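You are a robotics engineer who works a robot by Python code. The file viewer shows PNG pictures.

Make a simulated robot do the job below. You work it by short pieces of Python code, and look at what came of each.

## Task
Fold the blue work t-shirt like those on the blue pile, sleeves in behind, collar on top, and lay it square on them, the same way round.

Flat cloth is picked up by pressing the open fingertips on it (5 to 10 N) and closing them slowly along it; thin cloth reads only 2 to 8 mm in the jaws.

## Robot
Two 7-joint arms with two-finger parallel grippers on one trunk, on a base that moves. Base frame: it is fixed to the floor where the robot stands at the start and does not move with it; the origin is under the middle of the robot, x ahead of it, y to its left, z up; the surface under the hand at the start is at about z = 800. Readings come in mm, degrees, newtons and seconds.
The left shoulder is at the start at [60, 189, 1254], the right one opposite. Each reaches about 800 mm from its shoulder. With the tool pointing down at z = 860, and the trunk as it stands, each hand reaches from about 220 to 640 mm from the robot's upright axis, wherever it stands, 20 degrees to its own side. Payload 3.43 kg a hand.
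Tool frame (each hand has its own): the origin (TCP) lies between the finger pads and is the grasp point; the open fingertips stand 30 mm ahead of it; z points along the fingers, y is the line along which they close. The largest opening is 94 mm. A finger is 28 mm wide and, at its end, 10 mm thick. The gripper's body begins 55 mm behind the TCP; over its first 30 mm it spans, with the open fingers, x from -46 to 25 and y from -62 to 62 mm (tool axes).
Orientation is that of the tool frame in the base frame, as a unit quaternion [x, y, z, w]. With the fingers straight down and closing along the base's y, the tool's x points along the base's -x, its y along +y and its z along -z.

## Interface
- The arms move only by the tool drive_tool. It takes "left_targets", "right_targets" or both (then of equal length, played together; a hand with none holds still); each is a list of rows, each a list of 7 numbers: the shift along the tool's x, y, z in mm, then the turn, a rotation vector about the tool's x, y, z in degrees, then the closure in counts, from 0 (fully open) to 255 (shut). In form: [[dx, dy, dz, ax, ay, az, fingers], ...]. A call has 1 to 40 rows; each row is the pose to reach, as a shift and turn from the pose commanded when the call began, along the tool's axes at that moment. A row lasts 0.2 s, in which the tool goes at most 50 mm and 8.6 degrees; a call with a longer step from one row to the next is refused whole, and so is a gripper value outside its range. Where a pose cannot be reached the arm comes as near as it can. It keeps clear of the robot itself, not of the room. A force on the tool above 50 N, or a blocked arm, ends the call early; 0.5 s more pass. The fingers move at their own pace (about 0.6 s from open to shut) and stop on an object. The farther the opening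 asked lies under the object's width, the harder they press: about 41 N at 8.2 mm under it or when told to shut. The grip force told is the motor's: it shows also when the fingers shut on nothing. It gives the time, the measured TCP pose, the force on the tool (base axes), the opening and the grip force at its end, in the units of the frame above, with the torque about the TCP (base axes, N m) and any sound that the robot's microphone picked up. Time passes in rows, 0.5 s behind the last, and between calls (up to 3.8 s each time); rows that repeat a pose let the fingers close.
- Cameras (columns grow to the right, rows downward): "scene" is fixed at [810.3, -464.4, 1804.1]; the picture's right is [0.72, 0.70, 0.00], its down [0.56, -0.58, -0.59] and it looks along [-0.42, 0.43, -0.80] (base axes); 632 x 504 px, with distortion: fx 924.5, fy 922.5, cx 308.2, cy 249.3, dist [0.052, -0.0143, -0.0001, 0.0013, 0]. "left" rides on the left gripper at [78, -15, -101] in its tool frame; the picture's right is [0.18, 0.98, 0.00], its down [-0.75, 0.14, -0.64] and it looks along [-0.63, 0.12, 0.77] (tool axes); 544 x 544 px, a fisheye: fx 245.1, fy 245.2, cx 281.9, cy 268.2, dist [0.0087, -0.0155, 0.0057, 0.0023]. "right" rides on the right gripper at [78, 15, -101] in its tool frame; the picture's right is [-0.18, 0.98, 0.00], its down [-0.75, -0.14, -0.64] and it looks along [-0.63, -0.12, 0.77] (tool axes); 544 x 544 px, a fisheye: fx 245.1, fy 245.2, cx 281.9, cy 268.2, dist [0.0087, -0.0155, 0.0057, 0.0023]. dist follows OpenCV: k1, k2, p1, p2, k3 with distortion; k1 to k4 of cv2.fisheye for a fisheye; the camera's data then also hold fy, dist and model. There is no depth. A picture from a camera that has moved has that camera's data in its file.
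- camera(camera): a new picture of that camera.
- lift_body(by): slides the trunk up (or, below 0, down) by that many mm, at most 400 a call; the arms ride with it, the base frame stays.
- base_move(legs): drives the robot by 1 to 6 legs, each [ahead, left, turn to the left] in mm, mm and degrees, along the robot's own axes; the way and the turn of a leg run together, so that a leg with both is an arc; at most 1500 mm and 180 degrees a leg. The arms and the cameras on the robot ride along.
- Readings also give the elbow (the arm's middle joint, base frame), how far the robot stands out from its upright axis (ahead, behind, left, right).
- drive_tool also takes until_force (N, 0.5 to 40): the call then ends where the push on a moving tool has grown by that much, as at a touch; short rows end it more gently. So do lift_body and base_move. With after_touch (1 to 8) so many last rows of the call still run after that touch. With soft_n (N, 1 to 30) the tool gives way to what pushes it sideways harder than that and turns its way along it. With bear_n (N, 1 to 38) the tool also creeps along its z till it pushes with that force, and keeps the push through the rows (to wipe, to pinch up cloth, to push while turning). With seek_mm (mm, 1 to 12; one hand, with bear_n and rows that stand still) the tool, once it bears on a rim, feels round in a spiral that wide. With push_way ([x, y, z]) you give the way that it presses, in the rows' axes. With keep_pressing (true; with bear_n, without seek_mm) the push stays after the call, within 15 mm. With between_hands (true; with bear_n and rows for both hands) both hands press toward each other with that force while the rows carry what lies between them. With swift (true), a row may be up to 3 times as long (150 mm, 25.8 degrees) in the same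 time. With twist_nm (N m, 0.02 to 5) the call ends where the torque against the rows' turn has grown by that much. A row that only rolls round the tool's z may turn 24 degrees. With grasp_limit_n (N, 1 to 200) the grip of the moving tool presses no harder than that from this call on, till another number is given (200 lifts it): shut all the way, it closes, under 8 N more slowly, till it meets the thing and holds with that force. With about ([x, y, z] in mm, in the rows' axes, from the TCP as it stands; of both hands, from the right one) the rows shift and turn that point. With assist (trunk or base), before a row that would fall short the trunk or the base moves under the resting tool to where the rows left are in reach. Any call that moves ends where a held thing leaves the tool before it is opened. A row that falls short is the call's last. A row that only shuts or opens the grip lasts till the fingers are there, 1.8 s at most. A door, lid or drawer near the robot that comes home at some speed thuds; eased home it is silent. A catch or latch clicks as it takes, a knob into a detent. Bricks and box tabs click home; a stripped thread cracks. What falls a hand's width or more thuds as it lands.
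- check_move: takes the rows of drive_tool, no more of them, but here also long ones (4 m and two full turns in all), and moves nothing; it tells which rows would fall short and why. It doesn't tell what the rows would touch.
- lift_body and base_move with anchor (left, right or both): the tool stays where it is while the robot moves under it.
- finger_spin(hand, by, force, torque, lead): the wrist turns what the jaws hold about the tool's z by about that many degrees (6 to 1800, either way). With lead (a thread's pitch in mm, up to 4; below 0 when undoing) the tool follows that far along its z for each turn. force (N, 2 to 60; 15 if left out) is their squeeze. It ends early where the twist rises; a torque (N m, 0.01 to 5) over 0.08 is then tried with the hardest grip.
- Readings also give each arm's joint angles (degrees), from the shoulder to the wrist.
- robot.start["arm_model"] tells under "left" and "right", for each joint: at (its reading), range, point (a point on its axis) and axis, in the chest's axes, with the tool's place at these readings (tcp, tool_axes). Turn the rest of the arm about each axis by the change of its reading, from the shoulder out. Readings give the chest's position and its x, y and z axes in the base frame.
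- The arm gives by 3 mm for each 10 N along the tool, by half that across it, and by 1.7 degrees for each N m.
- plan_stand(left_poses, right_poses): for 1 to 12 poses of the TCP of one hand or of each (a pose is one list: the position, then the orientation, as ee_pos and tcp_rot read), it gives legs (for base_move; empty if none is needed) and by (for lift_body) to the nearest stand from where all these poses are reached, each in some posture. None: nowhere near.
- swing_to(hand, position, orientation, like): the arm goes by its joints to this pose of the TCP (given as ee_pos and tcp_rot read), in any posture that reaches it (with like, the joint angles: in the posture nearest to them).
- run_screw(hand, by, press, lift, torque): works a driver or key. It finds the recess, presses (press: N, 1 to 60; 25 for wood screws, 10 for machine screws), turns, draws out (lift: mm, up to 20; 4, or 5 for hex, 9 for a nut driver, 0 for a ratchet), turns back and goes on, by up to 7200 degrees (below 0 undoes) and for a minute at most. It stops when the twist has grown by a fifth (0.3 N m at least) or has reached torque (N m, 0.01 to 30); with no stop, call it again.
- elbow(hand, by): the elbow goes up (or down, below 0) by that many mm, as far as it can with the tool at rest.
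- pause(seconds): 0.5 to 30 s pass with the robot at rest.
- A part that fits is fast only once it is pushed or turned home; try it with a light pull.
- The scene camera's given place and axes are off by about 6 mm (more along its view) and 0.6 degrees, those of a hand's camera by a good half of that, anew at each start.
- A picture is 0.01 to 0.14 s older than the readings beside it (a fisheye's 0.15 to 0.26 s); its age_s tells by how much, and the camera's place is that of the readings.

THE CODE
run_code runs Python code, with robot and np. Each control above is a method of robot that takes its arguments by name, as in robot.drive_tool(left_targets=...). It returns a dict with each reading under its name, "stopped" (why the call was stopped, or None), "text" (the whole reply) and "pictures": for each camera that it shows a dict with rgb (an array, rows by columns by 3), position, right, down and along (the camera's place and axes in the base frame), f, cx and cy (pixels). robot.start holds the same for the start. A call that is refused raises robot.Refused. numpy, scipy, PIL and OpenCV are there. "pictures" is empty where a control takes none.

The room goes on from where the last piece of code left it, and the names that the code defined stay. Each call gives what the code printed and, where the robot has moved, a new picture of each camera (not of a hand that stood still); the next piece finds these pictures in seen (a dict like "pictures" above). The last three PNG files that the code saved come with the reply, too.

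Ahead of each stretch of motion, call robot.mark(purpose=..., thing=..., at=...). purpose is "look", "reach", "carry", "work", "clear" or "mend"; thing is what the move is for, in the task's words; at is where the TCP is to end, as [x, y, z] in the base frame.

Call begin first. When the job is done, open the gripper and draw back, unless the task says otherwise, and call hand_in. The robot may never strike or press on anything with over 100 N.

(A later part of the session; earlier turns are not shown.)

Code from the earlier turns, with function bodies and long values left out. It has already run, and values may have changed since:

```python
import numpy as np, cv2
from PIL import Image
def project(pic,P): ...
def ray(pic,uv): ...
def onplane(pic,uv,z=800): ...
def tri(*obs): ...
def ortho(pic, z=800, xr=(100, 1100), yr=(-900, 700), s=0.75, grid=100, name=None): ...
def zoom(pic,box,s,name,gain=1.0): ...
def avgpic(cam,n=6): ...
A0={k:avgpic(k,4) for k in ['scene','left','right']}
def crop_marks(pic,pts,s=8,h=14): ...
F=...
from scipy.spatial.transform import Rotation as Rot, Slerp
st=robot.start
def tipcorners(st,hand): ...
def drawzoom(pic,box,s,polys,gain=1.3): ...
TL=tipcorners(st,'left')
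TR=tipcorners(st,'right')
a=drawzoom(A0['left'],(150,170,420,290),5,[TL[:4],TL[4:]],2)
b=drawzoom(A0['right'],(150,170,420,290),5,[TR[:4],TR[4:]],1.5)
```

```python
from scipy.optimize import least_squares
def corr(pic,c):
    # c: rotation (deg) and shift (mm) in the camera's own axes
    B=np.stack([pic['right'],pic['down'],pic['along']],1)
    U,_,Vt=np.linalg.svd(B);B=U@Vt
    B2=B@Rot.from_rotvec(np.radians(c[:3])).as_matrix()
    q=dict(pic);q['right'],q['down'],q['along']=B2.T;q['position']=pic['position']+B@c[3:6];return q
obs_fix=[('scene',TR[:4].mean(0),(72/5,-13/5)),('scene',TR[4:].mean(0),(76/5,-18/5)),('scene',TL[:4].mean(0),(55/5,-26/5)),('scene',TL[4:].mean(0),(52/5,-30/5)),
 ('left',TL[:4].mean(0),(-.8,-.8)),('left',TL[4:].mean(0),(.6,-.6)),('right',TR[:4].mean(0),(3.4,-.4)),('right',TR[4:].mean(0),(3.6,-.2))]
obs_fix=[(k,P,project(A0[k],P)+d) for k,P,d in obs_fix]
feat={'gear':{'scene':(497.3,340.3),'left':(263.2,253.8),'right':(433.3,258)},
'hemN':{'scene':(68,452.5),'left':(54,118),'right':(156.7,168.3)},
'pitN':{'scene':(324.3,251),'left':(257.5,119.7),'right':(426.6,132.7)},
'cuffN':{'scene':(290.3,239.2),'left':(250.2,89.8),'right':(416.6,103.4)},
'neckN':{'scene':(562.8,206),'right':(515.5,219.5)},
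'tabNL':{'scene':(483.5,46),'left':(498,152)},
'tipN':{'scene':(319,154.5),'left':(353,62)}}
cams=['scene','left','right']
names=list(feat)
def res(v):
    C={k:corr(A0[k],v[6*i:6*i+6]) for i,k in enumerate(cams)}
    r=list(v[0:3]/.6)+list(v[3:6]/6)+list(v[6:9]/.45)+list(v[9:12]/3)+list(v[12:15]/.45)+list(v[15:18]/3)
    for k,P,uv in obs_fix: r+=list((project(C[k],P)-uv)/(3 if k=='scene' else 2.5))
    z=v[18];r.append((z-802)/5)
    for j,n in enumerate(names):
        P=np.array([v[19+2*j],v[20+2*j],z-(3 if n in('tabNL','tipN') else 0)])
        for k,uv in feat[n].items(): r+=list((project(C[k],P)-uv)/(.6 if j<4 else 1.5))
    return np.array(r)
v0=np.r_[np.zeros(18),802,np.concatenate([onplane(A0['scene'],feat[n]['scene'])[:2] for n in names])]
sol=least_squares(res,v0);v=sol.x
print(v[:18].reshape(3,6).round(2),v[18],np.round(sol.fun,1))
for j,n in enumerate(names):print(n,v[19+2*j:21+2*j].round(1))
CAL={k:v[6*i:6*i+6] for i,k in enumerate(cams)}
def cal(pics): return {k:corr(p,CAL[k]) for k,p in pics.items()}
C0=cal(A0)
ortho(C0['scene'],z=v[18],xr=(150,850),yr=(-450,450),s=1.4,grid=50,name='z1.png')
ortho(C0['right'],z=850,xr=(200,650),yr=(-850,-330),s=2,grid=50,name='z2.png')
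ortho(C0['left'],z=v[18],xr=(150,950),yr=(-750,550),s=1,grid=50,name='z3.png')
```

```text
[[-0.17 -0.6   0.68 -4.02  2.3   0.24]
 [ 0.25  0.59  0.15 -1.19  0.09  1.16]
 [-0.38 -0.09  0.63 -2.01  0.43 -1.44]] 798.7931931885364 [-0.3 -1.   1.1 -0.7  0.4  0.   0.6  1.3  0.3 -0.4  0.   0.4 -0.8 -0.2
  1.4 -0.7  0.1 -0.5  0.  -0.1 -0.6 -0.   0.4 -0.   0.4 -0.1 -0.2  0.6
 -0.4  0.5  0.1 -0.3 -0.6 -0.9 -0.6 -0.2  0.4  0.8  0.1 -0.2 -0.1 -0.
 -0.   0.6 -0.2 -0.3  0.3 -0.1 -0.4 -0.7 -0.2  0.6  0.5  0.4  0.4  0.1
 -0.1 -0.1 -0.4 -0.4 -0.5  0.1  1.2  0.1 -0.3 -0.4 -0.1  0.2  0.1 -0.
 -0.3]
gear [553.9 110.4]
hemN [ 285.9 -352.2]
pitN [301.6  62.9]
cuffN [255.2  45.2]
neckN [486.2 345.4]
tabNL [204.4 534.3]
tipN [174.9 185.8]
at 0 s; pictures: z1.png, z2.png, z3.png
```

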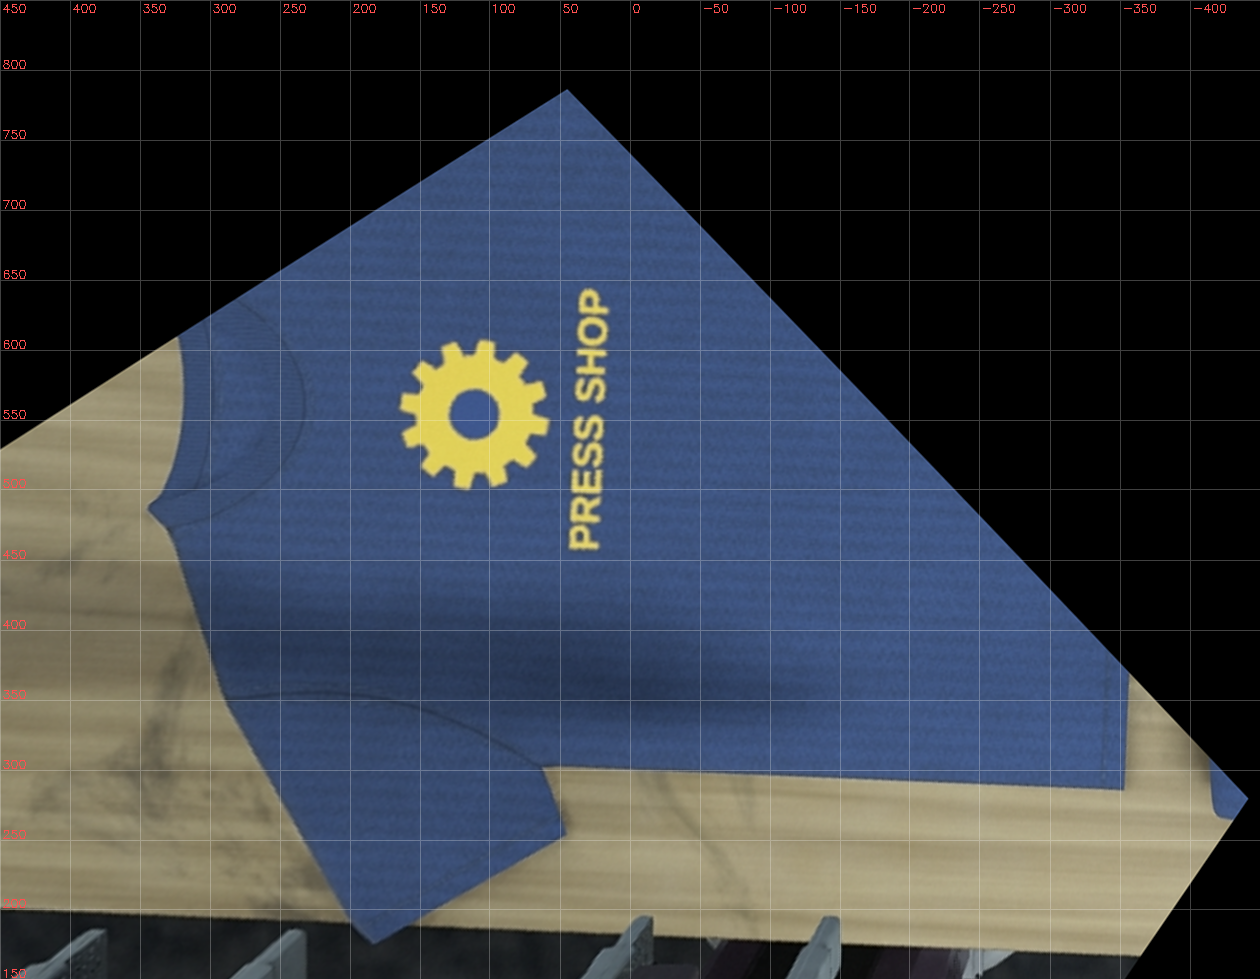

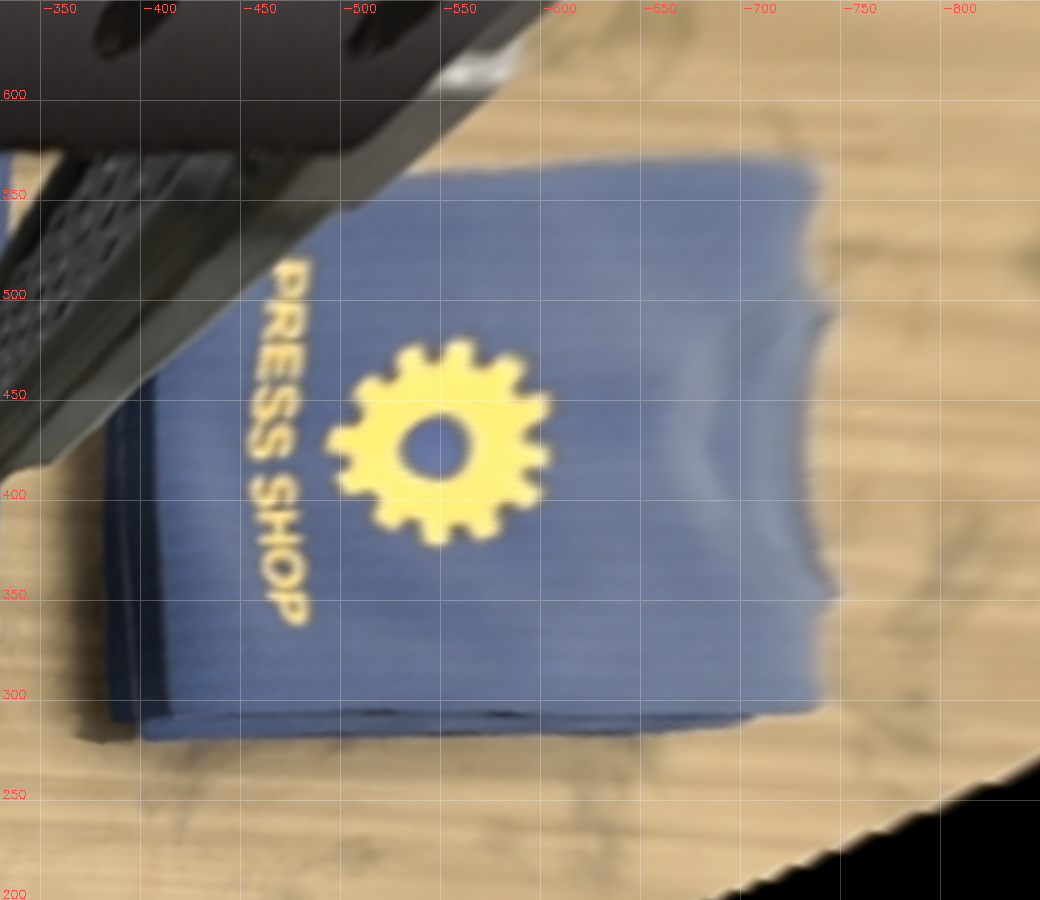

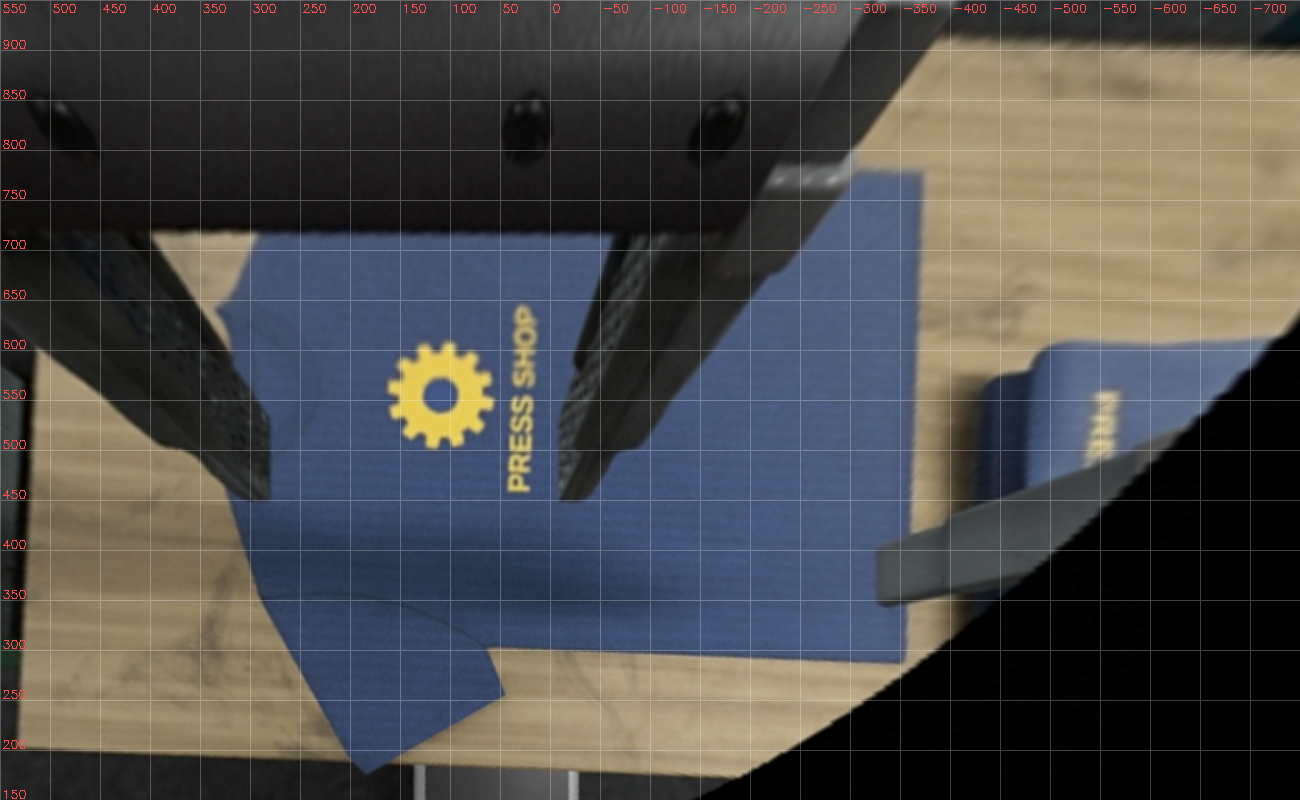

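```python
AM=robot.start['arm_model']
def fk(hand,q):
    m=AM[hand];R=np.eye(3);t=np.zeros(3);pts=[]
    for i in range(7):
        a=np.array(m['axis'][i]);a=a/np.linalg.norm(a);p=np.array(m['point'][i])
        pts.append(R@p+t)
        Ri=Rot.from_rotvec(a*np.radians(q[i]-m['at'][i])).as_matrix()
        t=R@(p-Ri@p)+t;R=R@Ri
    T=np.array(m['tool_axes']).T
    return R@np.array(m['tcp'])+t,R@T,np.array(pts)
def ik(hand,pos,R,chest=(0,0,1254),yaw=0,q0=None,margin=3):
    Rc=Rot.from_euler('z',yaw,degrees=True).as_matrix()
    p=Rc.T@(np.array(pos)-chest);Rt=Rc.T@R
    rg=np.array(AM[hand]['range']);lo=rg[:,0]+margin;hi=rg[:,1]-margin
    q0=np.clip(np.array(AM[hand]['at'] if q0 is None else q0,float),lo+.1,hi-.1)
    def f(q):
        a,B,_=fk(hand,q)
        return np.r_[a-p,200*Rot.from_matrix(B@Rt.T).as_rotvec(),.003*(q-q0)]
    s=least_squares(f,q0,bounds=(lo,hi),max_nfev=60)
    return s.x,np.linalg.norm(s.fun[:6])
def toolR(xdir_deg,pitch=0,roll=0):
    # fingers down, tool x heading xdir_deg in the base frame; then leaned: pitch>0 tips point to +x, roll>0 tips point to +y
    a=np.radians(xdir_deg);x=np.array([np.cos(a),np.sin(a),0]);z=np.array([0,0,-1.]);y=np.cross(z,x)
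    R=np.stack([x,y,z],1)
    return Rot.from_rotvec(np.radians([roll,-pitch,0])).as_matrix()@R
eu=np.array([0.0378,0.9993,0]);ev=np.array([0.9993,-0.0378,0]);O=np.array([535.7,-361.7,0])
def sh(u,v,z): return O+u*eu+v*ev+[0,0,z]
YAW=-2.17
for x,z,cz in [(417,830,1254),(400,1000,1254),(350,1190,1254),(350,1350,1414),(280,1350,1414),(250,1350,1414),(450,1200,1414),(620,1085,1414),(620,1085,1254),(310,835,1414),(310,835,1350),(310,835,1254)]:
    out=[]
    for pitch in (0,20,40):
        ql,el=ik('left',(x,285,z),toolR(90+YAW,pitch),(0,0,cz),q0=[15,20,25,110,0,25,-100])
        qr,er=ik('right',(x-23,-334,z),toolR(-90+YAW,pitch),(0,0,cz),q0=[15,20,25,110,0,25,-100])
        out.append((pitch,round(el),round(er)))
    print(x,z,cz,out,ql.round(),qr.round())
import shutil;print(shutil.which('gcc'),shutil.which('cc'))
import os;print(os.cpu_count())
```

```text
417 830 1254 [(0, 0, 0), (20, 0, 0), (40, 0, 0)] [ 23.  58.  49.  87. -18. -53. -99.] [ 36.  60.  46.  88. -28. -52. -98.]
400 1000 1254 [(0, 0, 0), (20, 0, 0), (40, 0, 0)] [ 25.  21.  48. 116. -23. -44. -95.] [ 38.  24.  43. 118. -35. -44. -92.]
350 1190 1254 [(0, 0, 0), (20, 0, 0), (40, 0, 36)] [ 31. -11.  17. 144. -74. -20. -44.] [  39.  -15.   23.  131.   52.   23. -169.]
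350 1350 1414 [(0, 0, 0), (20, 0, 0), (40, 0, 36)] [ 31. -11.  17. 144. -74. -20. -44.] [  39.  -15.   23.  131.   52.   23. -169.]
280 1350 1414 [(0, 0, 0), (20, 3, 0), (40, 49, 52)] [  36.  -15.   12.  144.   48.   23. -169.] [  49.  -15.   10.  144.   44.   28. -169.]
250 1350 1414 [(0, 0, 0), (20, 20, 5), (40, 64, 62)] [  43.  -15.   11.  144.   43.   30. -169.] [  55.  -15.    9.  144.   39.   33. -169.]
450 1200 1414 [(0, 0, 0), (20, 0, 0), (40, 0, 0)] [ 20.  20.  37. 115. -24. -33. -87.] [ 32.  23.  32. 118. -36. -35. -82.]
620 1085 1414 [(0, 7, 1), (20, 0, 0), (40, 0, 0)] [ 13.  63.  17.  77. -26. -18. -77.] [ 20.  63.  16.  81. -36. -22. -69.]
620 1085 1254 [(0, 25, 20), (20, 0, 0), (40, 0, 0)] [  13.   19.   61.   51.   42.   12. -143.] [  20.   16.   67.   48.   50.   16. -152.]
310 835 1414 [(0, 0, 0), (20, 0, 0), (40, 0, 0)] [  39.   97.   42.   66.  -27.  -61. -110.] [  57.   98.   37.   67.  -41.  -55. -111.]
310 835 1350 [(0, 0, 0), (20, 0, 0), (40, 0, 0)] [  39.   80.   52.   76.  -27.  -64. -112.] [  57.   81.   47.   78.  -39.  -58. -113.]
310 835 1254 [(0, 0, 0), (20, 0, 0), (40, 0, 0)] [  39.   53.   64.   92.  -27.  -64. -112.] [  57.   56.   57.   94.  -39.  -58. -114.]
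None None
2
at 0 s; pictures: none, as the robot has not moved
```

```python
from scipy.interpolate import PchipInterpolator, CubicSpline
ST=dict(robot.start);GR={'left':0,'right':0}
def upd(r,show=True):
    global ST
    ST={**ST,**{k:v for k,v in r.items() if k!='pictures'}}
    if show:
        print('t',r.get('clock'),'stopped',r.get('stopped'),'base',ST['robot x, y, heading'],'chest',ST['chest position'])
        for h in('left','right'):
            print(' ',h,ST[h+'_ee_pos'],'F',ST[h+'_ft_force'],'open',ST[h+'_opening'],'g',ST[h+'_grasp_force'],'q',ST[h+'_joint angles'])
    return r
def pose(h): return np.array(ST[h+'_ee_pos'],float),Rot.from_quat(ST[h+'_tcp_rot']).as_matrix()
def torows(h,poses):
    p0,R0=pose(h);rows=[]
    for p,R,g in poses:
        rows.append([*map(float,R0.T@(np.asarray(p)-p0)),*map(float,np.degrees(Rot.from_matrix(R0.T@R).as_rotvec())),int(round(g))])
    return rows
def ease(n,a=.25):
    t=np.linspace(0,1,2001);vv=np.clip(np.minimum(t,1-t)/a,0,1);vv=np.sin(vv*np.pi/2)**1.0+.03
    s=np.cumsum(vv);s=(s-s[0])/(s[-1]-s[0]);return np.interp(np.arange(1,n+1)/n,t,s)
def spline(h,way,n,ks=None,a=.25):
    # way: list of (pos,R,grip); starts from the present pose
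    p0,R0=pose(h);P=np.array([p0]+[w[0] for w in way],float);Rs=[R0]+[w[1] for w in way];G=[GR[h]]+[w[2] for w in way]
    if ks is None:
        d=np.r_[0,np.cumsum(np.linalg.norm(np.diff(P,axis=0),axis=1)+1e-3)];ks=d/d[-1]
    s=np.clip(ease(n,a),0,1)
    pp=PchipInterpolator(ks,P)(s);rr=Slerp(ks,Rot.from_matrix(Rs))(s).as_matrix();gg=np.interp(s,ks,G)
    return list(zip(pp,rr,gg))
def steps(rows):
    a=np.vstack([np.zeros(7),np.array(rows)])
    r=Rot.from_rotvec(np.radians(a[:,3:6]))
    return np.linalg.norm(np.diff(a[:,:3],axis=0),axis=1).max().round(1),np.degrees((r[:-1].inv()*r[1:]).magnitude()).max().round(1)
def go(L=None,R=None,check=False,**kw):
    a={}
    if L is not None:a['left_targets']=torows('left',L)
    if R is not None:a['right_targets']=torows('right',R)
    print({k:(len(x),steps(x)) for k,x in a.items()})
    if check:
        r=robot.check_move(**a);print(r['text']);return r
    r=robot.drive_tool(**a,**kw)
    if L is not None:GR['left']=L[-1][2]
    if R is not None:GR['right']=R[-1][2]
    return upd(r)
RL=toolR(90+YAW);RR=toolR(-90+YAW)
pL=sh(642,-143,842);pR=sh(22,-143,842);print(pL,pR)
ks=[0,.72,1]
L=spline('left',[(pL+[-5,-14,65],RL,65),(pL,RL,65)],20,ks)
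R=spline('right',[(pR+[-5,14,60],RR,65),(pR,RR,65)],20,ks)
r=go(L,R,check=True)
```

```text
[417.0677 285.256  842.    ] [ 393.6317 -334.31    842.    ]
{'left_targets': (20, (np.float64(25.9), np.float64(7.7))), 'right_targets': (20, (np.float64(22.8), np.float64(7.4)))}
every row is in reach
at 0 s; pictures: scene
```

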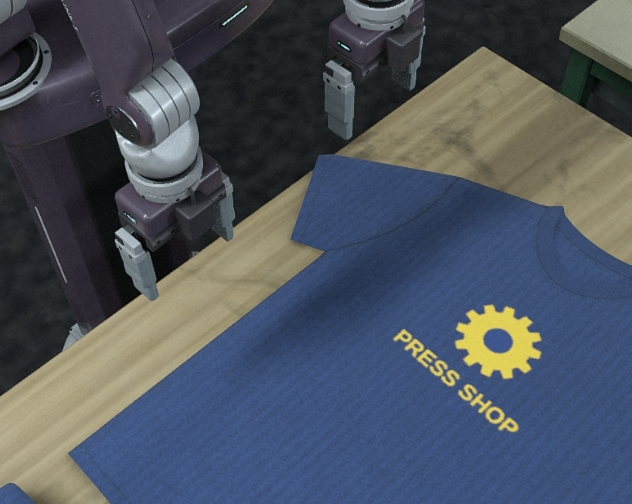

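```python
robot.mark(purpose='reach',thing='blue work t-shirt, near fold line at shoulder and hem',at=[417,285,830])
r=go(L,R)
```

```text
{'left_targets': (20, (np.float64(25.9), np.float64(7.7))), 'right_targets': (20, (np.float64(22.8), np.float64(7.4)))}
t 5.1 stopped None base [-0.5, -0.8, -0.1] chest [2.6, -0.1, 1254.2]
  left [416.7, 285.3, 842.0] F [0.0, -0.1, -0.3] open 71.1 g 0.1 q [15.3, 56.5, 32.6, 82.0, 0.6, 9.0, -108.1]
  right [392.2, -334.1, 842.2] F [0.2, -0.1, 0.0] open 71.1 g 0.0 q [23.7, 51.2, 42.6, 76.3, -0.3, 10.0, -110.9]
at 5 s; pictures: scene, right, left
```

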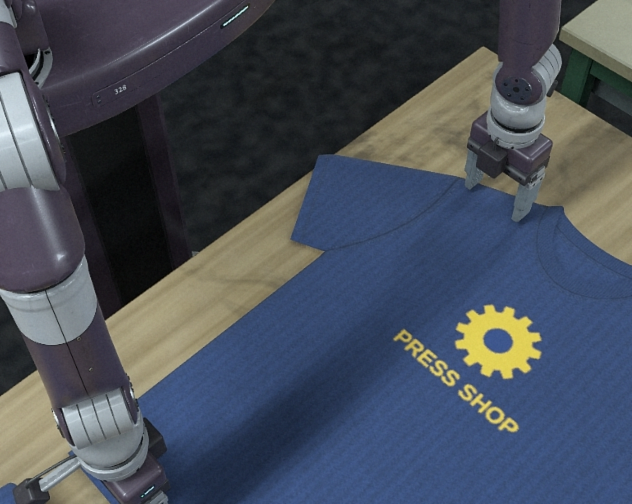

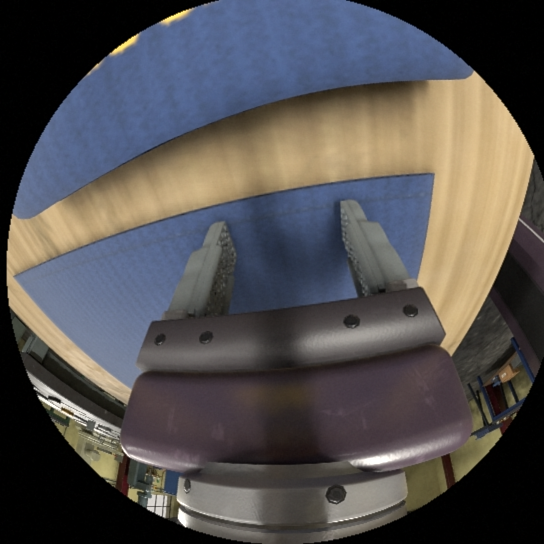

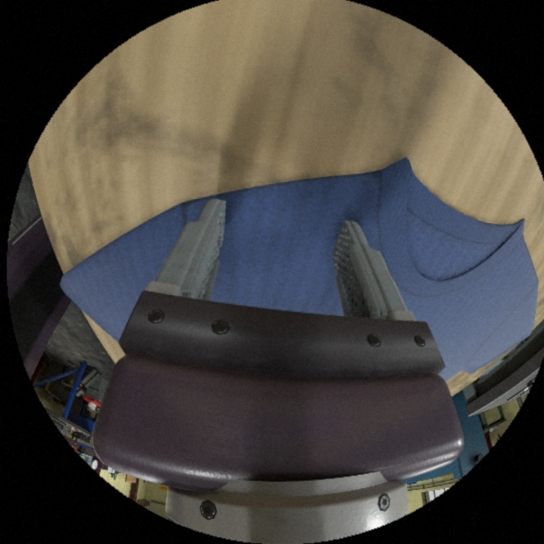

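```python
A1={k:avgpic(k,4) for k in ['left','right']};C1=cal(A1)
zoom(A1['left'],(340,140,544,340),5,'z1.png',1.8)
def foot(im,h,xr,yr,s):
    T=tipcorners(ST,h)
    for P in (T[:4],T[4:]):
        uv=np.stack([(yr[1]-P[:,1])*s,(xr[1]-P[:,0])*s],1)
        cv2.polylines(im,[uv.round().astype(np.int32)],True,(255,0,0),1)
    return im
xr=(250,700);a=foot(ortho(C1['left'],799,xr,(170,400),2.2,50),'left',xr,(170,400),2.2)
b=foot(ortho(C1['right'],799,xr,(-470,-240),2.2,50),'right',xr,(-470,-240),2.2)
Image.fromarray(np.clip(np.hstack([a*1.5,b*1.2]),0,255).astype(np.uint8)).save('z2.png')
zoom(A1['right'],(280,40,500,260),4,'z3.png',1.4)
```

```text
at 5 s; pictures: z1.png, z2.png, z3.png
```

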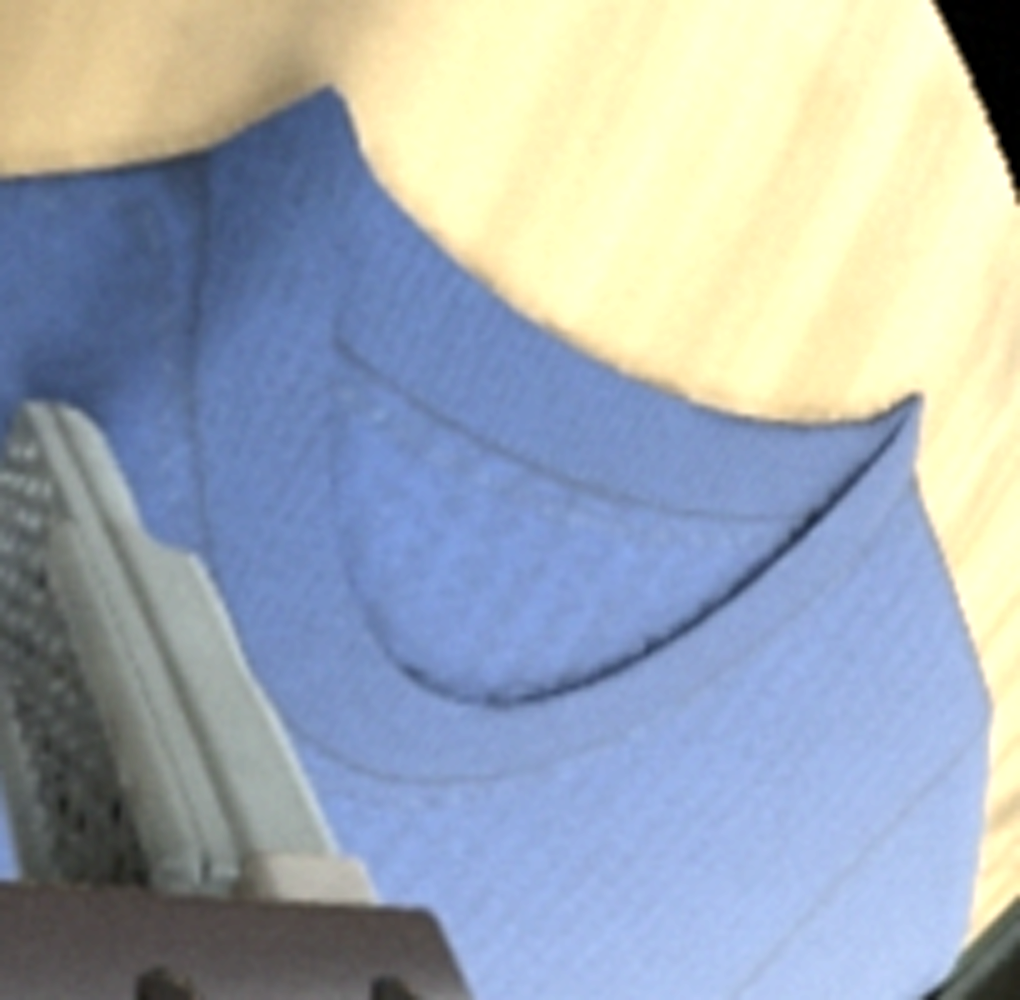

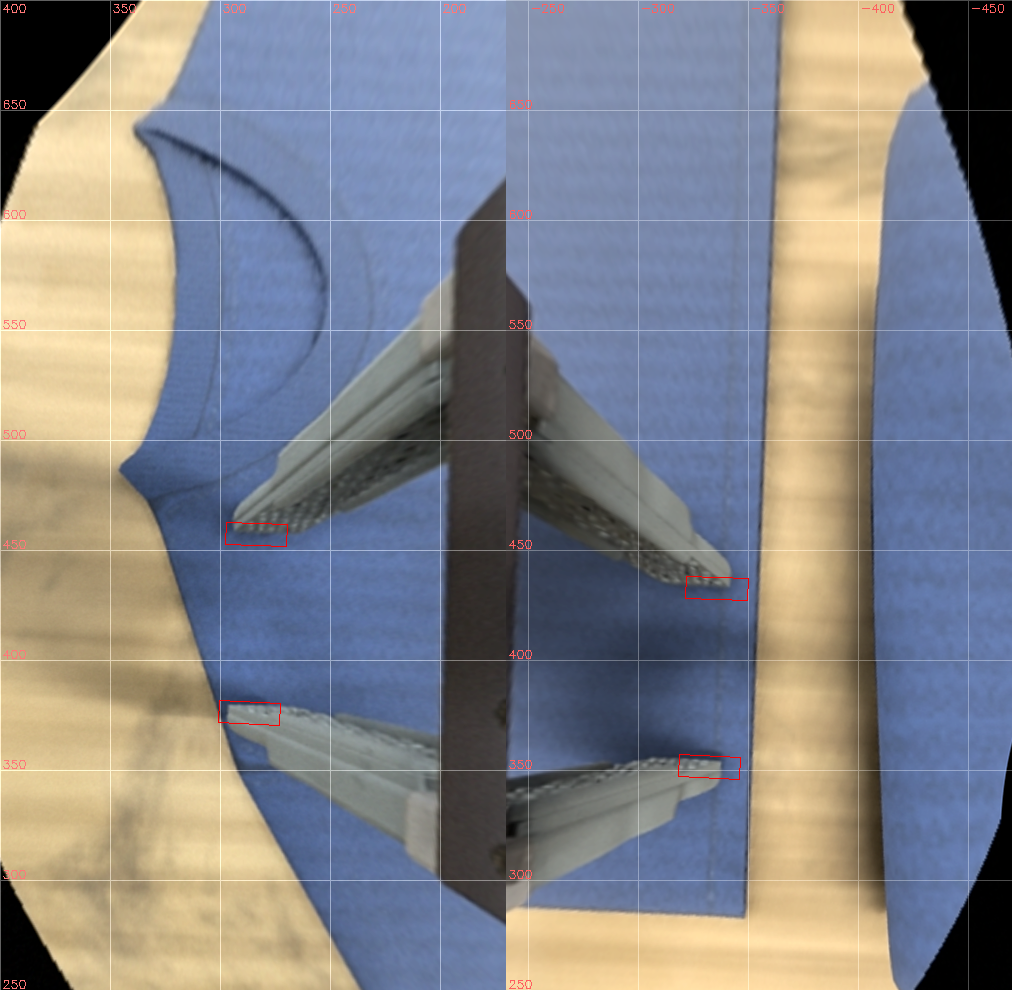

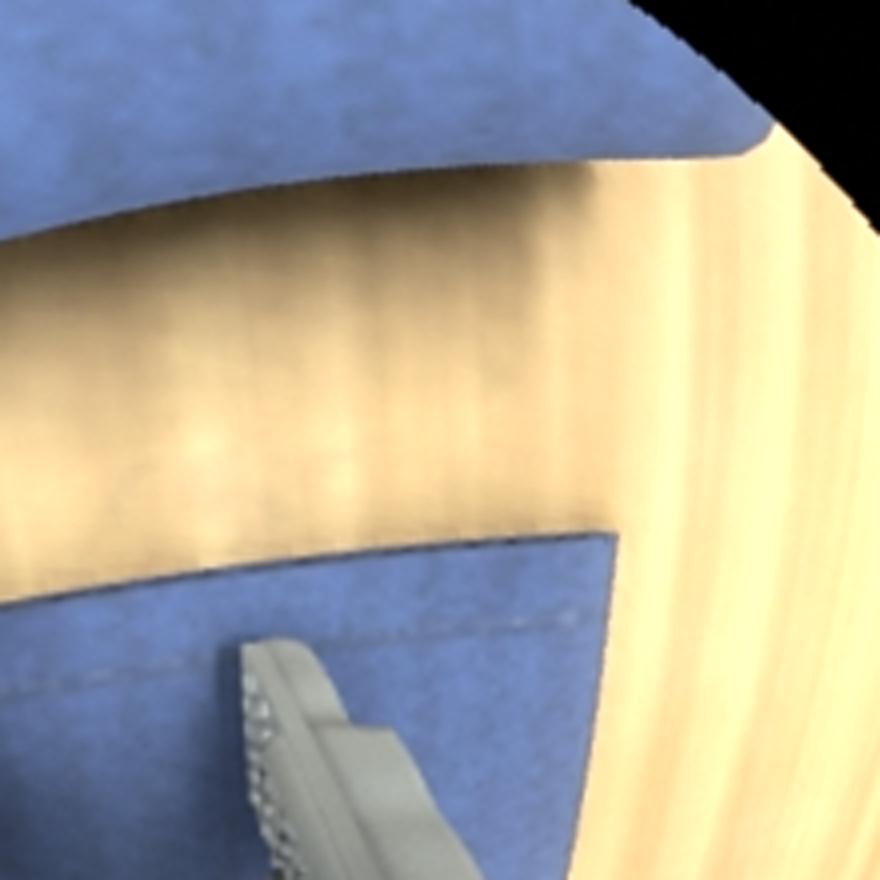

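```python
robot.mark(purpose='reach',thing='blue work t-shirt, pinch at shoulder and hem',at=[417,285,829])
rows=[[0,0,z,0,0,0,65] for z in (4,8,9,9,9,9,9)]
r=upd(robot.drive_tool(left_targets=rows,right_targets=rows,bear_n=8))
print(r['text'])
if min(abs(ST['left_ft_force'][2]),abs(ST['right_ft_force'][2]))>5:
    rows=[[0,0,0,0,0,0,int(g)] for g in np.linspace(65,255,13)[1:]]+[[0,0,0,0,0,0,255]]
    r=upd(robot.drive_tool(left_targets=rows,right_targets=rows,bear_n=8));GR['left']=GR['right']=255
    print(r['text'])
```

```text
t 7.2 stopped None base [-0.5, -0.8, -0.1] chest [1.2, -0.1, 1254.1]
  left [416.9, 285.5, 831.4] F [0.0, -0.5, 7.6] open 68.0 g 0.7 q [15.3, 58.6, 32.5, 80.3, 1.5, 8.3, -109.2]
  right [392.5, -334.2, 830.7] F [0.6, 0.0, 7.9] open 68.3 g 0.6 q [23.6, 53.6, 42.5, 74.5, -1.0, 9.2, -110.3]
clock: 7.2
left_ee_pos: [416.9, 285.5, 831.4]
left_tcp_rot: [0.722, 0.692, 0.001, 0.003]
left_ft_force: [0.0, -0.5, 7.6]
left_mean force: [-0.75, -0.23, 9.47]
left_ft_torque: [-0.04, 0.04, 0.0]
left_opening: 68.0
left_grasp_force: 0.7
left_joint angles: [15.3, 58.6, 32.5, 80.3, 1.5, 8.3, -109.2]
left_elbow: [342.8, 265.9, 1298.9]
right_ee_pos: [392.5, -334.2, 830.7]
right_tcp_rot: [-0.693, 0.721, -0.003, -0.001]
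right_ft_force: [0.6, 0.0, 7.9]
right_mean force: [0.02, 0.16, 9.47]
right_ft_torque: [0.01, 0.05, 0.01]
right_opening: 68.3
right_grasp_force: 0.6
right_joint angles: [23.6, 53.6, 42.5, 74.5, -1.0, 9.2, -110.3]
right_elbow: [318.1, -301.9, 1297.9]
left joints allow a turn about the tool's z of: [60.0, -280.0]
right joints allow a turn about the tool's z of: [280.0, -60.0]
trunk travel left (down, up): [-826.0, 164.0]
robot x, y, heading: [-0.5, -0.8, -0.1]
stands out: [460.0, 230.0, 390.0, 440.0]
chest position: [1.2, -0.1, 1254.1]
chest axes: [[1.0, 0.0, -0.0009], [0.0, 1.0, 0.0001], [0.0009, -0.0001, 1.0]]
t 15.1 stopped None base [-0.5, -0.8, -0.1] chest [1.3, -0.2, 1254.2]
  left [418.2, 285.1, 831.3] F [0.3, 1.3, 8.9] open 7.5 g 6.7 q [15.1, 58.9, 31.9, 80.6, -0.7, 8.2, -106.6]
  right [392.7, -334.3, 830.9] F [1.5, -0.3, 7.2] open 7.5 g 5.4 q [23.7, 53.6, 42.4, 74.5, 0.3, 9.1, -111.8]
clock: 15.1
left_ee_pos: [418.2, 285.1, 831.3]
left_tcp_rot: [0.721, 0.693, 0.002, 0.0]
left_ft_force: [0.3, 1.3, 8.9]
left_mean force: [1.02, -0.89, 7.97]
left_ft_torque: [0.02, -0.01, 0.01]
left_opening: 7.5
left_grasp_force: 6.7
left_joint angles: [15.1, 58.9, 31.9, 80.6, -0.7, 8.2, -106.6]
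left_elbow: [344.1, 265.1, 1300.0]
right_ee_pos: [392.7, -334.3, 830.9]
right_tcp_rot: [-0.693, 0.721, -0.002, 0.001]
right_ft_force: [1.5, -0.3, 7.2]
right_mean force: [0.48, 0.85, 7.82]
right_ft_torque: [-0.02, 0.0, 0.0]
right_opening: 7.5
right_grasp_force: 5.4
right_joint angles: [23.7, 53.6, 42.4, 74.5, 0.3, 9.1, -111.8]
right_elbow: [318.1, -301.9, 1297.9]
left joints allow a turn about the tool's z of: [60.0, -280.0]
right joints allow a turn about the tool's z of: [280.0, -60.0]
trunk travel left (down, up): [-826.0, 164.0]
robot x, y, heading: [-0.5, -0.8, -0.1]
stands out: [460.0, 230.0, 390.0, 440.0]
chest position: [1.3, -0.2, 1254.2]
chest axes: [[1.0, 0.0001, -0.0011], [-0.0001, 1.0, 0.0002], [0.0011, -0.0002, 1.0]]
at 15 s; pictures: scene, right, left
```

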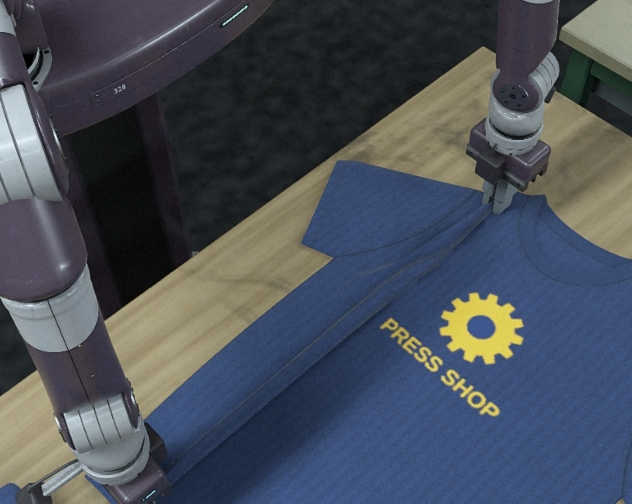

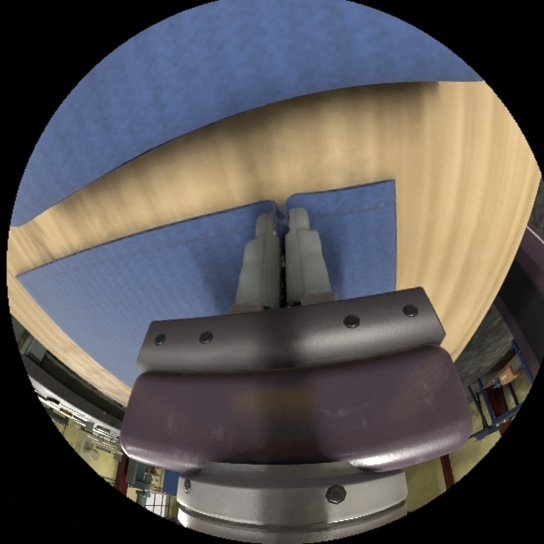

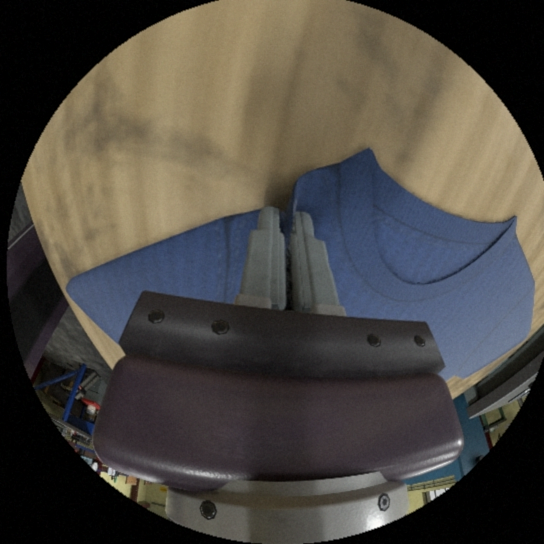

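```python
r=robot.camera(camera='right');print(r['text'])
A2={k:avgpic(k,4) for k in ['left','right','scene']};C2=cal(A2)
a=zoom(A2['right'],(230,170,340,310),6,'z1.png',1.8)
b=zoom(A2['left'],(230,160,340,300),6,'z1.png',2.4)
Image.fromarray(np.hstack([a,b])).save('z1.png')
zoom(A2['scene'],(280,140,632,400),3,'z2.png',1.5)
```

```text
taken
at 15 s; pictures: z1.png, z2.png
```

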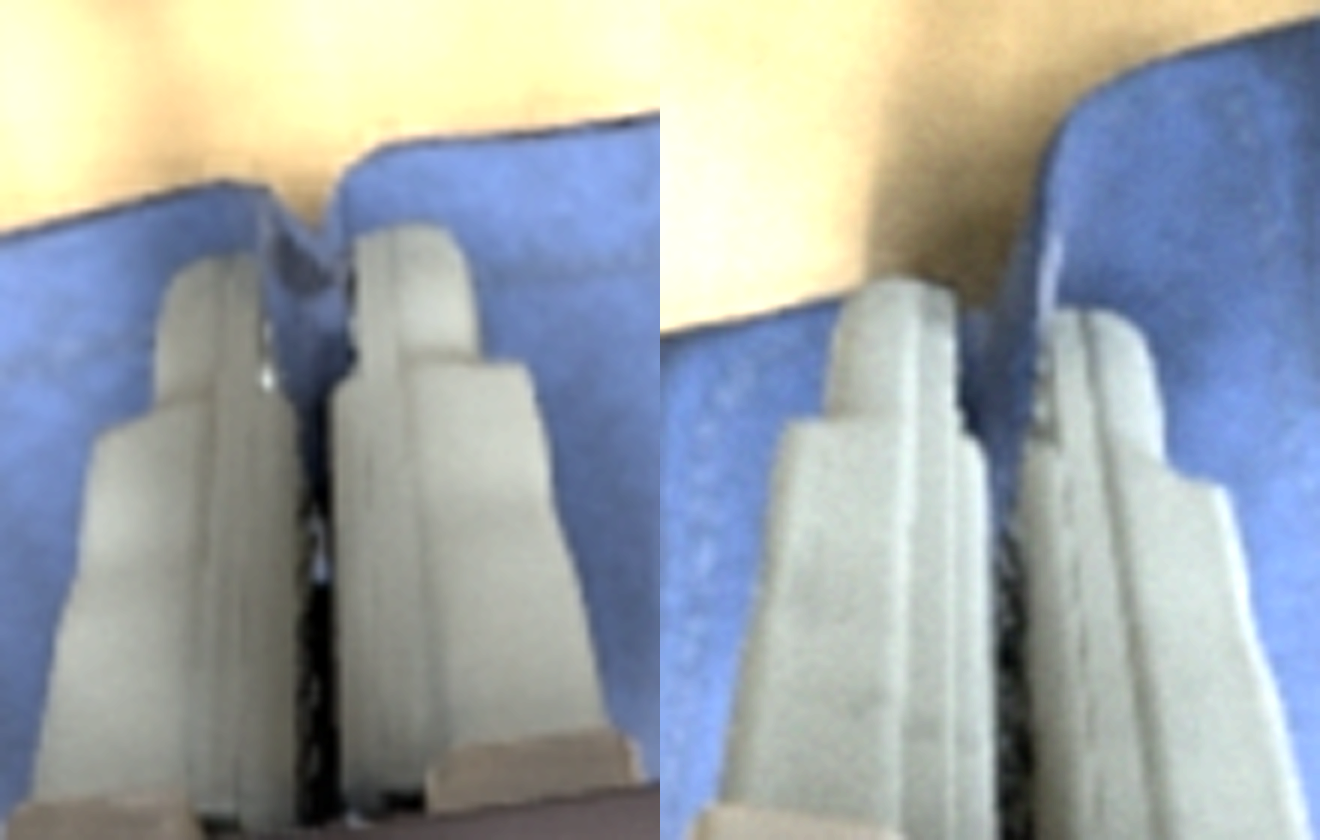

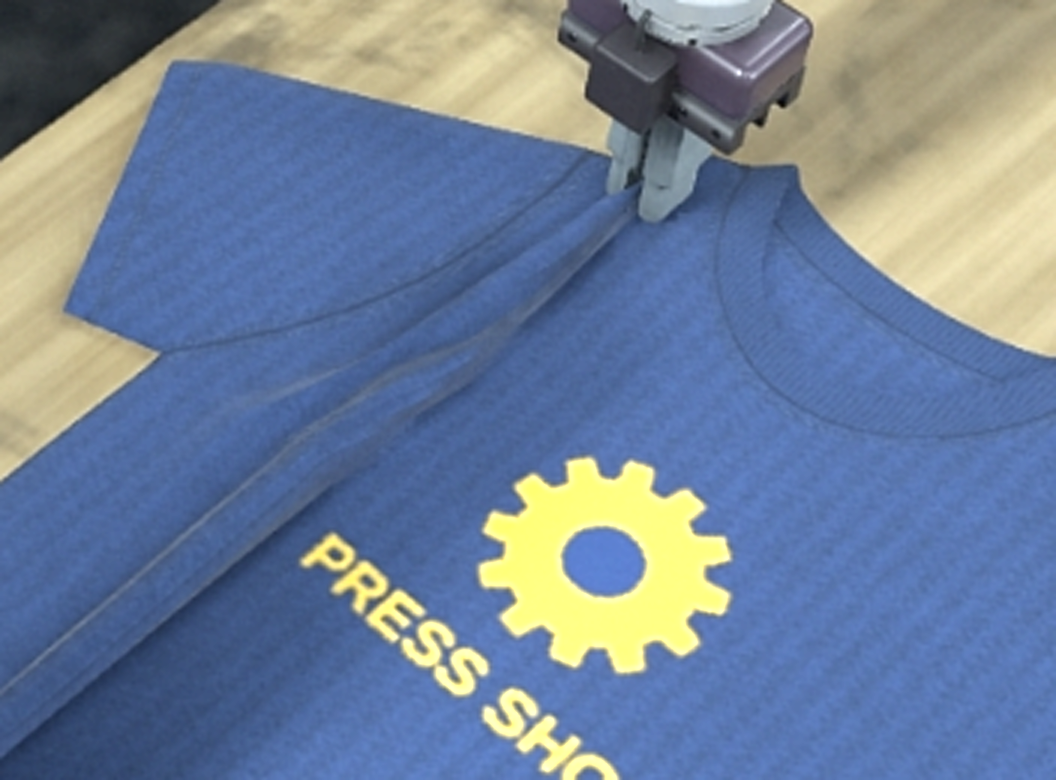

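```python
r=upd(robot.pause(seconds=0.5))
if min(ST['left_grasp_force'],ST['right_grasp_force'])>20:
    robot.mark(purpose='work',thing='blue work t-shirt, lift by its near fold line',at=[418,285,991])
    r=upd(robot.lift_body(by=160))
```

```text
t 15.6 stopped None base [-0.5, -0.8, -0.1] chest [1.1, -0.1, 1254.2]
  left [418.2, 285.2, 831.3] F [0.3, 0.7, 9.3] open 7.5 g 6.8 q [15.0, 58.9, 31.9, 80.6, -1.1, 8.2, -106.3]
  right [392.7, -334.3, 830.9] F [1.0, -0.3, 7.4] open 7.5 g 4.8 q [23.7, 53.6, 42.4, 74.5, 0.3, 9.2, -111.7]
at 16 s; pictures: scene
```

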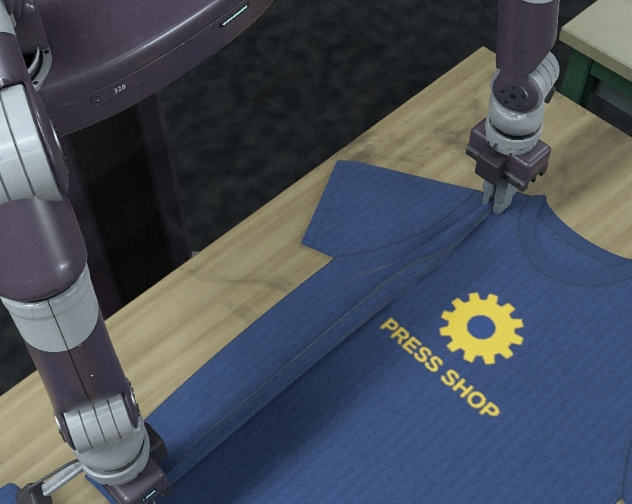

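```python
rows=[[0,0,0,0,0,0,255],[0,0,-1.5,0,0,0,255],[0,0,-3,0,0,0,255]]
r=upd(robot.drive_tool(left_targets=rows,right_targets=rows))
```

```text
t 16.6 stopped None base [-0.5, -0.8, -0.1] chest [2.4, -0.3, 1254.0]
  left [416.6, 285.1, 832.0] F [1.1, -0.4, 1.9] open 7.5 g 6.2 q [15.1, 58.6, 32.1, 81.0, -0.9, 8.1, -106.5]
  right [392.6, -334.5, 831.5] F [0.6, 0.6, 2.2] open 7.1 g 4.2 q [23.8, 53.3, 42.4, 74.7, 0.5, 9.3, -112.1]
at 17 s; pictures: scene
```

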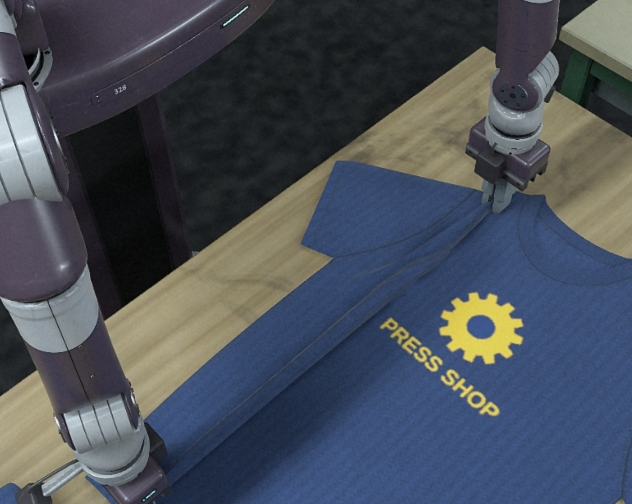

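```python
robot.mark(purpose='work',thing='blue work t-shirt, lift by its near fold line',at=[417,285,992])
r=upd(robot.lift_body(by=160))
```

```text
t 19.1 stopped None base [-0.5, -0.8, -0.1] chest [3.3, -0.3, 1410.9]
  left [417.2, 284.6, 989.9] F [-0.5, -0.8, -0.6] open 7.1 g 6.1 q [15.0, 58.9, 31.0, 82.1, -1.1, 8.0, -106.3]
  right [392.6, -333.9, 990.6] F [0.2, 0.6, -1.0] open 5.1 g 40.5 q [23.7, 53.3, 41.5, 75.9, 0.3, 9.3, -111.8]
at 19 s; pictures: scene, right, left
```

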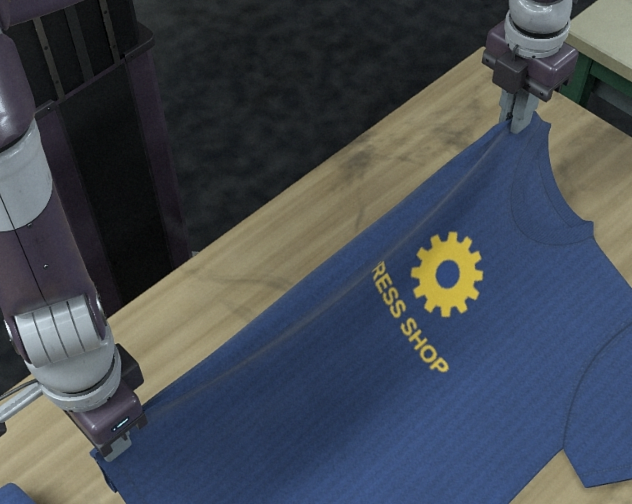

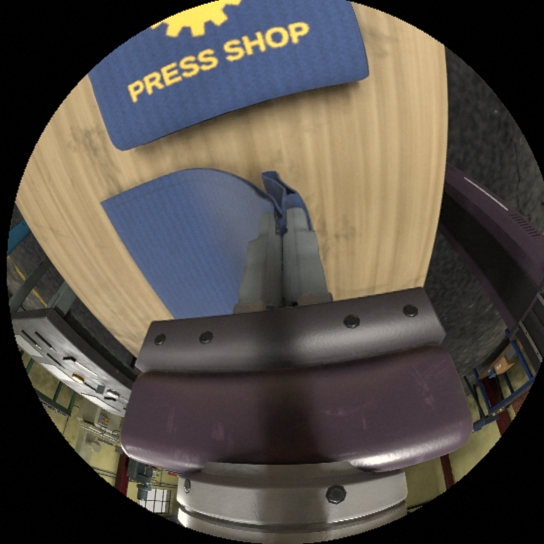

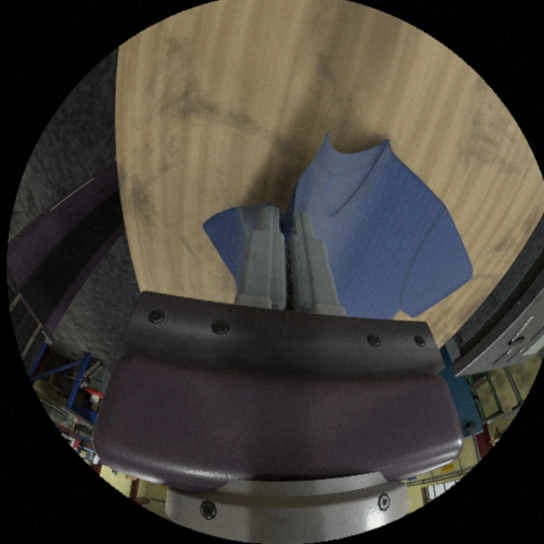

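```python
A3={k:avgpic(k,3) for k in ['left','right','scene']};C3=cal(A3);ST3=dict(ST)
def pair(xm,z,spread=4,ym=-24.6,half=309.5):
    c=np.array([xm,ym,z]);return c+eu*(half+spread),c-eu*(half+spread)
w1=pair(385,1120);w2=pair(300,1362)
L=spline('left',[(w1[0],RL,255),(w2[0],RL,255)],22,[0,.35,1],a=.3)
R=spline('right',[(w1[1],RR,255),(w2[1],RR,255)],22,[0,.35,1],a=.3)
r=go(L,R,check=True)
if 'every row' in r['text']:
    robot.mark(purpose='work',thing='blue work t-shirt, lift until it hangs free',at=list(map(float,w2[0])))
    r=go(L,R)
```

```text
{'left_targets': (22, (np.float64(23.0), np.float64(0.0))), 'right_targets': (22, (np.float64(23.0), np.float64(0.0)))}
every row is in reach
{'left_targets': (22, (np.float64(23.0), np.float64(0.0))), 'right_targets': (22, (np.float64(23.0), np.float64(0.0)))}
t 24.5 stopped None base [-0.5, -0.8, -0.1] chest [0.8, -0.0, 1417.6]
  left [310.2, 290.7, 1362.6] F [-0.3, -1.3, -1.0] open 7.1 g 6.2 q [22.5, -8.3, 20.7, 119.5, 0.5, 48.2, -115.1]
  right [286.2, -337.6, 1361.9] F [0.0, 1.4, -0.7] open 5.1 g 40.9 q [33.4, -8.7, 21.6, 119.0, 0.1, 48.1, -121.3]
at 25 s; pictures: scene, right, left
```

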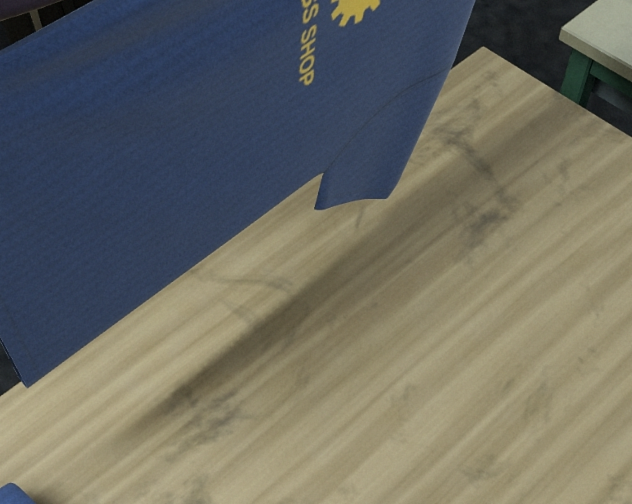

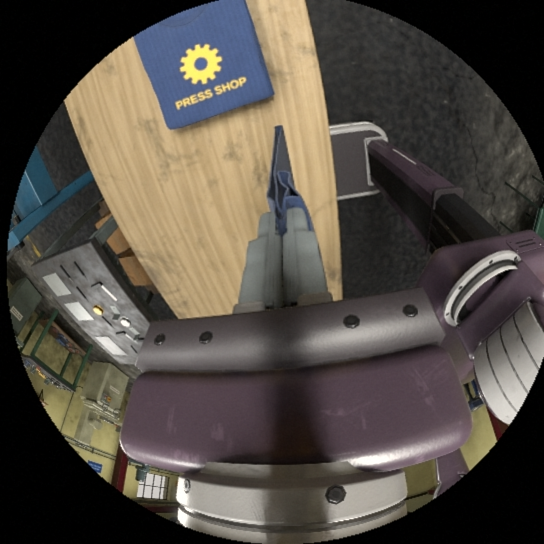

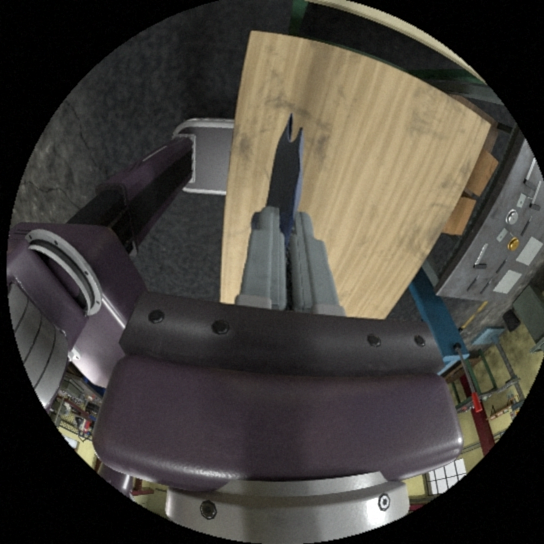

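```python
A4={k:avgpic(k,4) for k in ['left','right','scene']};C4=cal(A4);ST4=dict(ST)
def onvplane(pic,uv,p0,n):
    r=ray(pic,uv);t=((p0-pic['position'])@n)/(r@n);return pic['position']+t*r
p0=pose('left')[0]
for n,uv in dict(hemF=(27,387),pitF=(323,173),cuffF=(314.5,209),tipF=(388,198),gear=(356,-3)).items():
    print(n,onvplane(C4['scene'],uv,p0,ev).round())
print(tri((C4['scene'],(27,387)),(C4['right'],(279,125.5))))
a=ortho(C4['right'],845,(220,640),(-830,-350),2,50)
b=ortho(C3['right'],845,(220,640),(-830,-350),2,50)
Image.fromarray(a).save('z1.png');Image.fromarray(b).save('z2.png')
a=zoom(A4['right'],(240,110,330,250),6,'z3.png',1.6);b=zoom(A4['left'],(245,100,335,240),6,'z3.png',2.2)
Image.fromarray(np.hstack([a,b])).save('z3.png')
```

```text
hemF [ 286. -357.  966.]
pitF [302.  61. 959.]
cuffF [301.  46. 903.]
tipF [306. 187. 805.]
gear [ 303.  109. 1193.]
(array([ 288.3, -356.9,  970.5]), array([0.7, 0.7]))
at 26 s; pictures: z1.png, z2.png, z3.png
```

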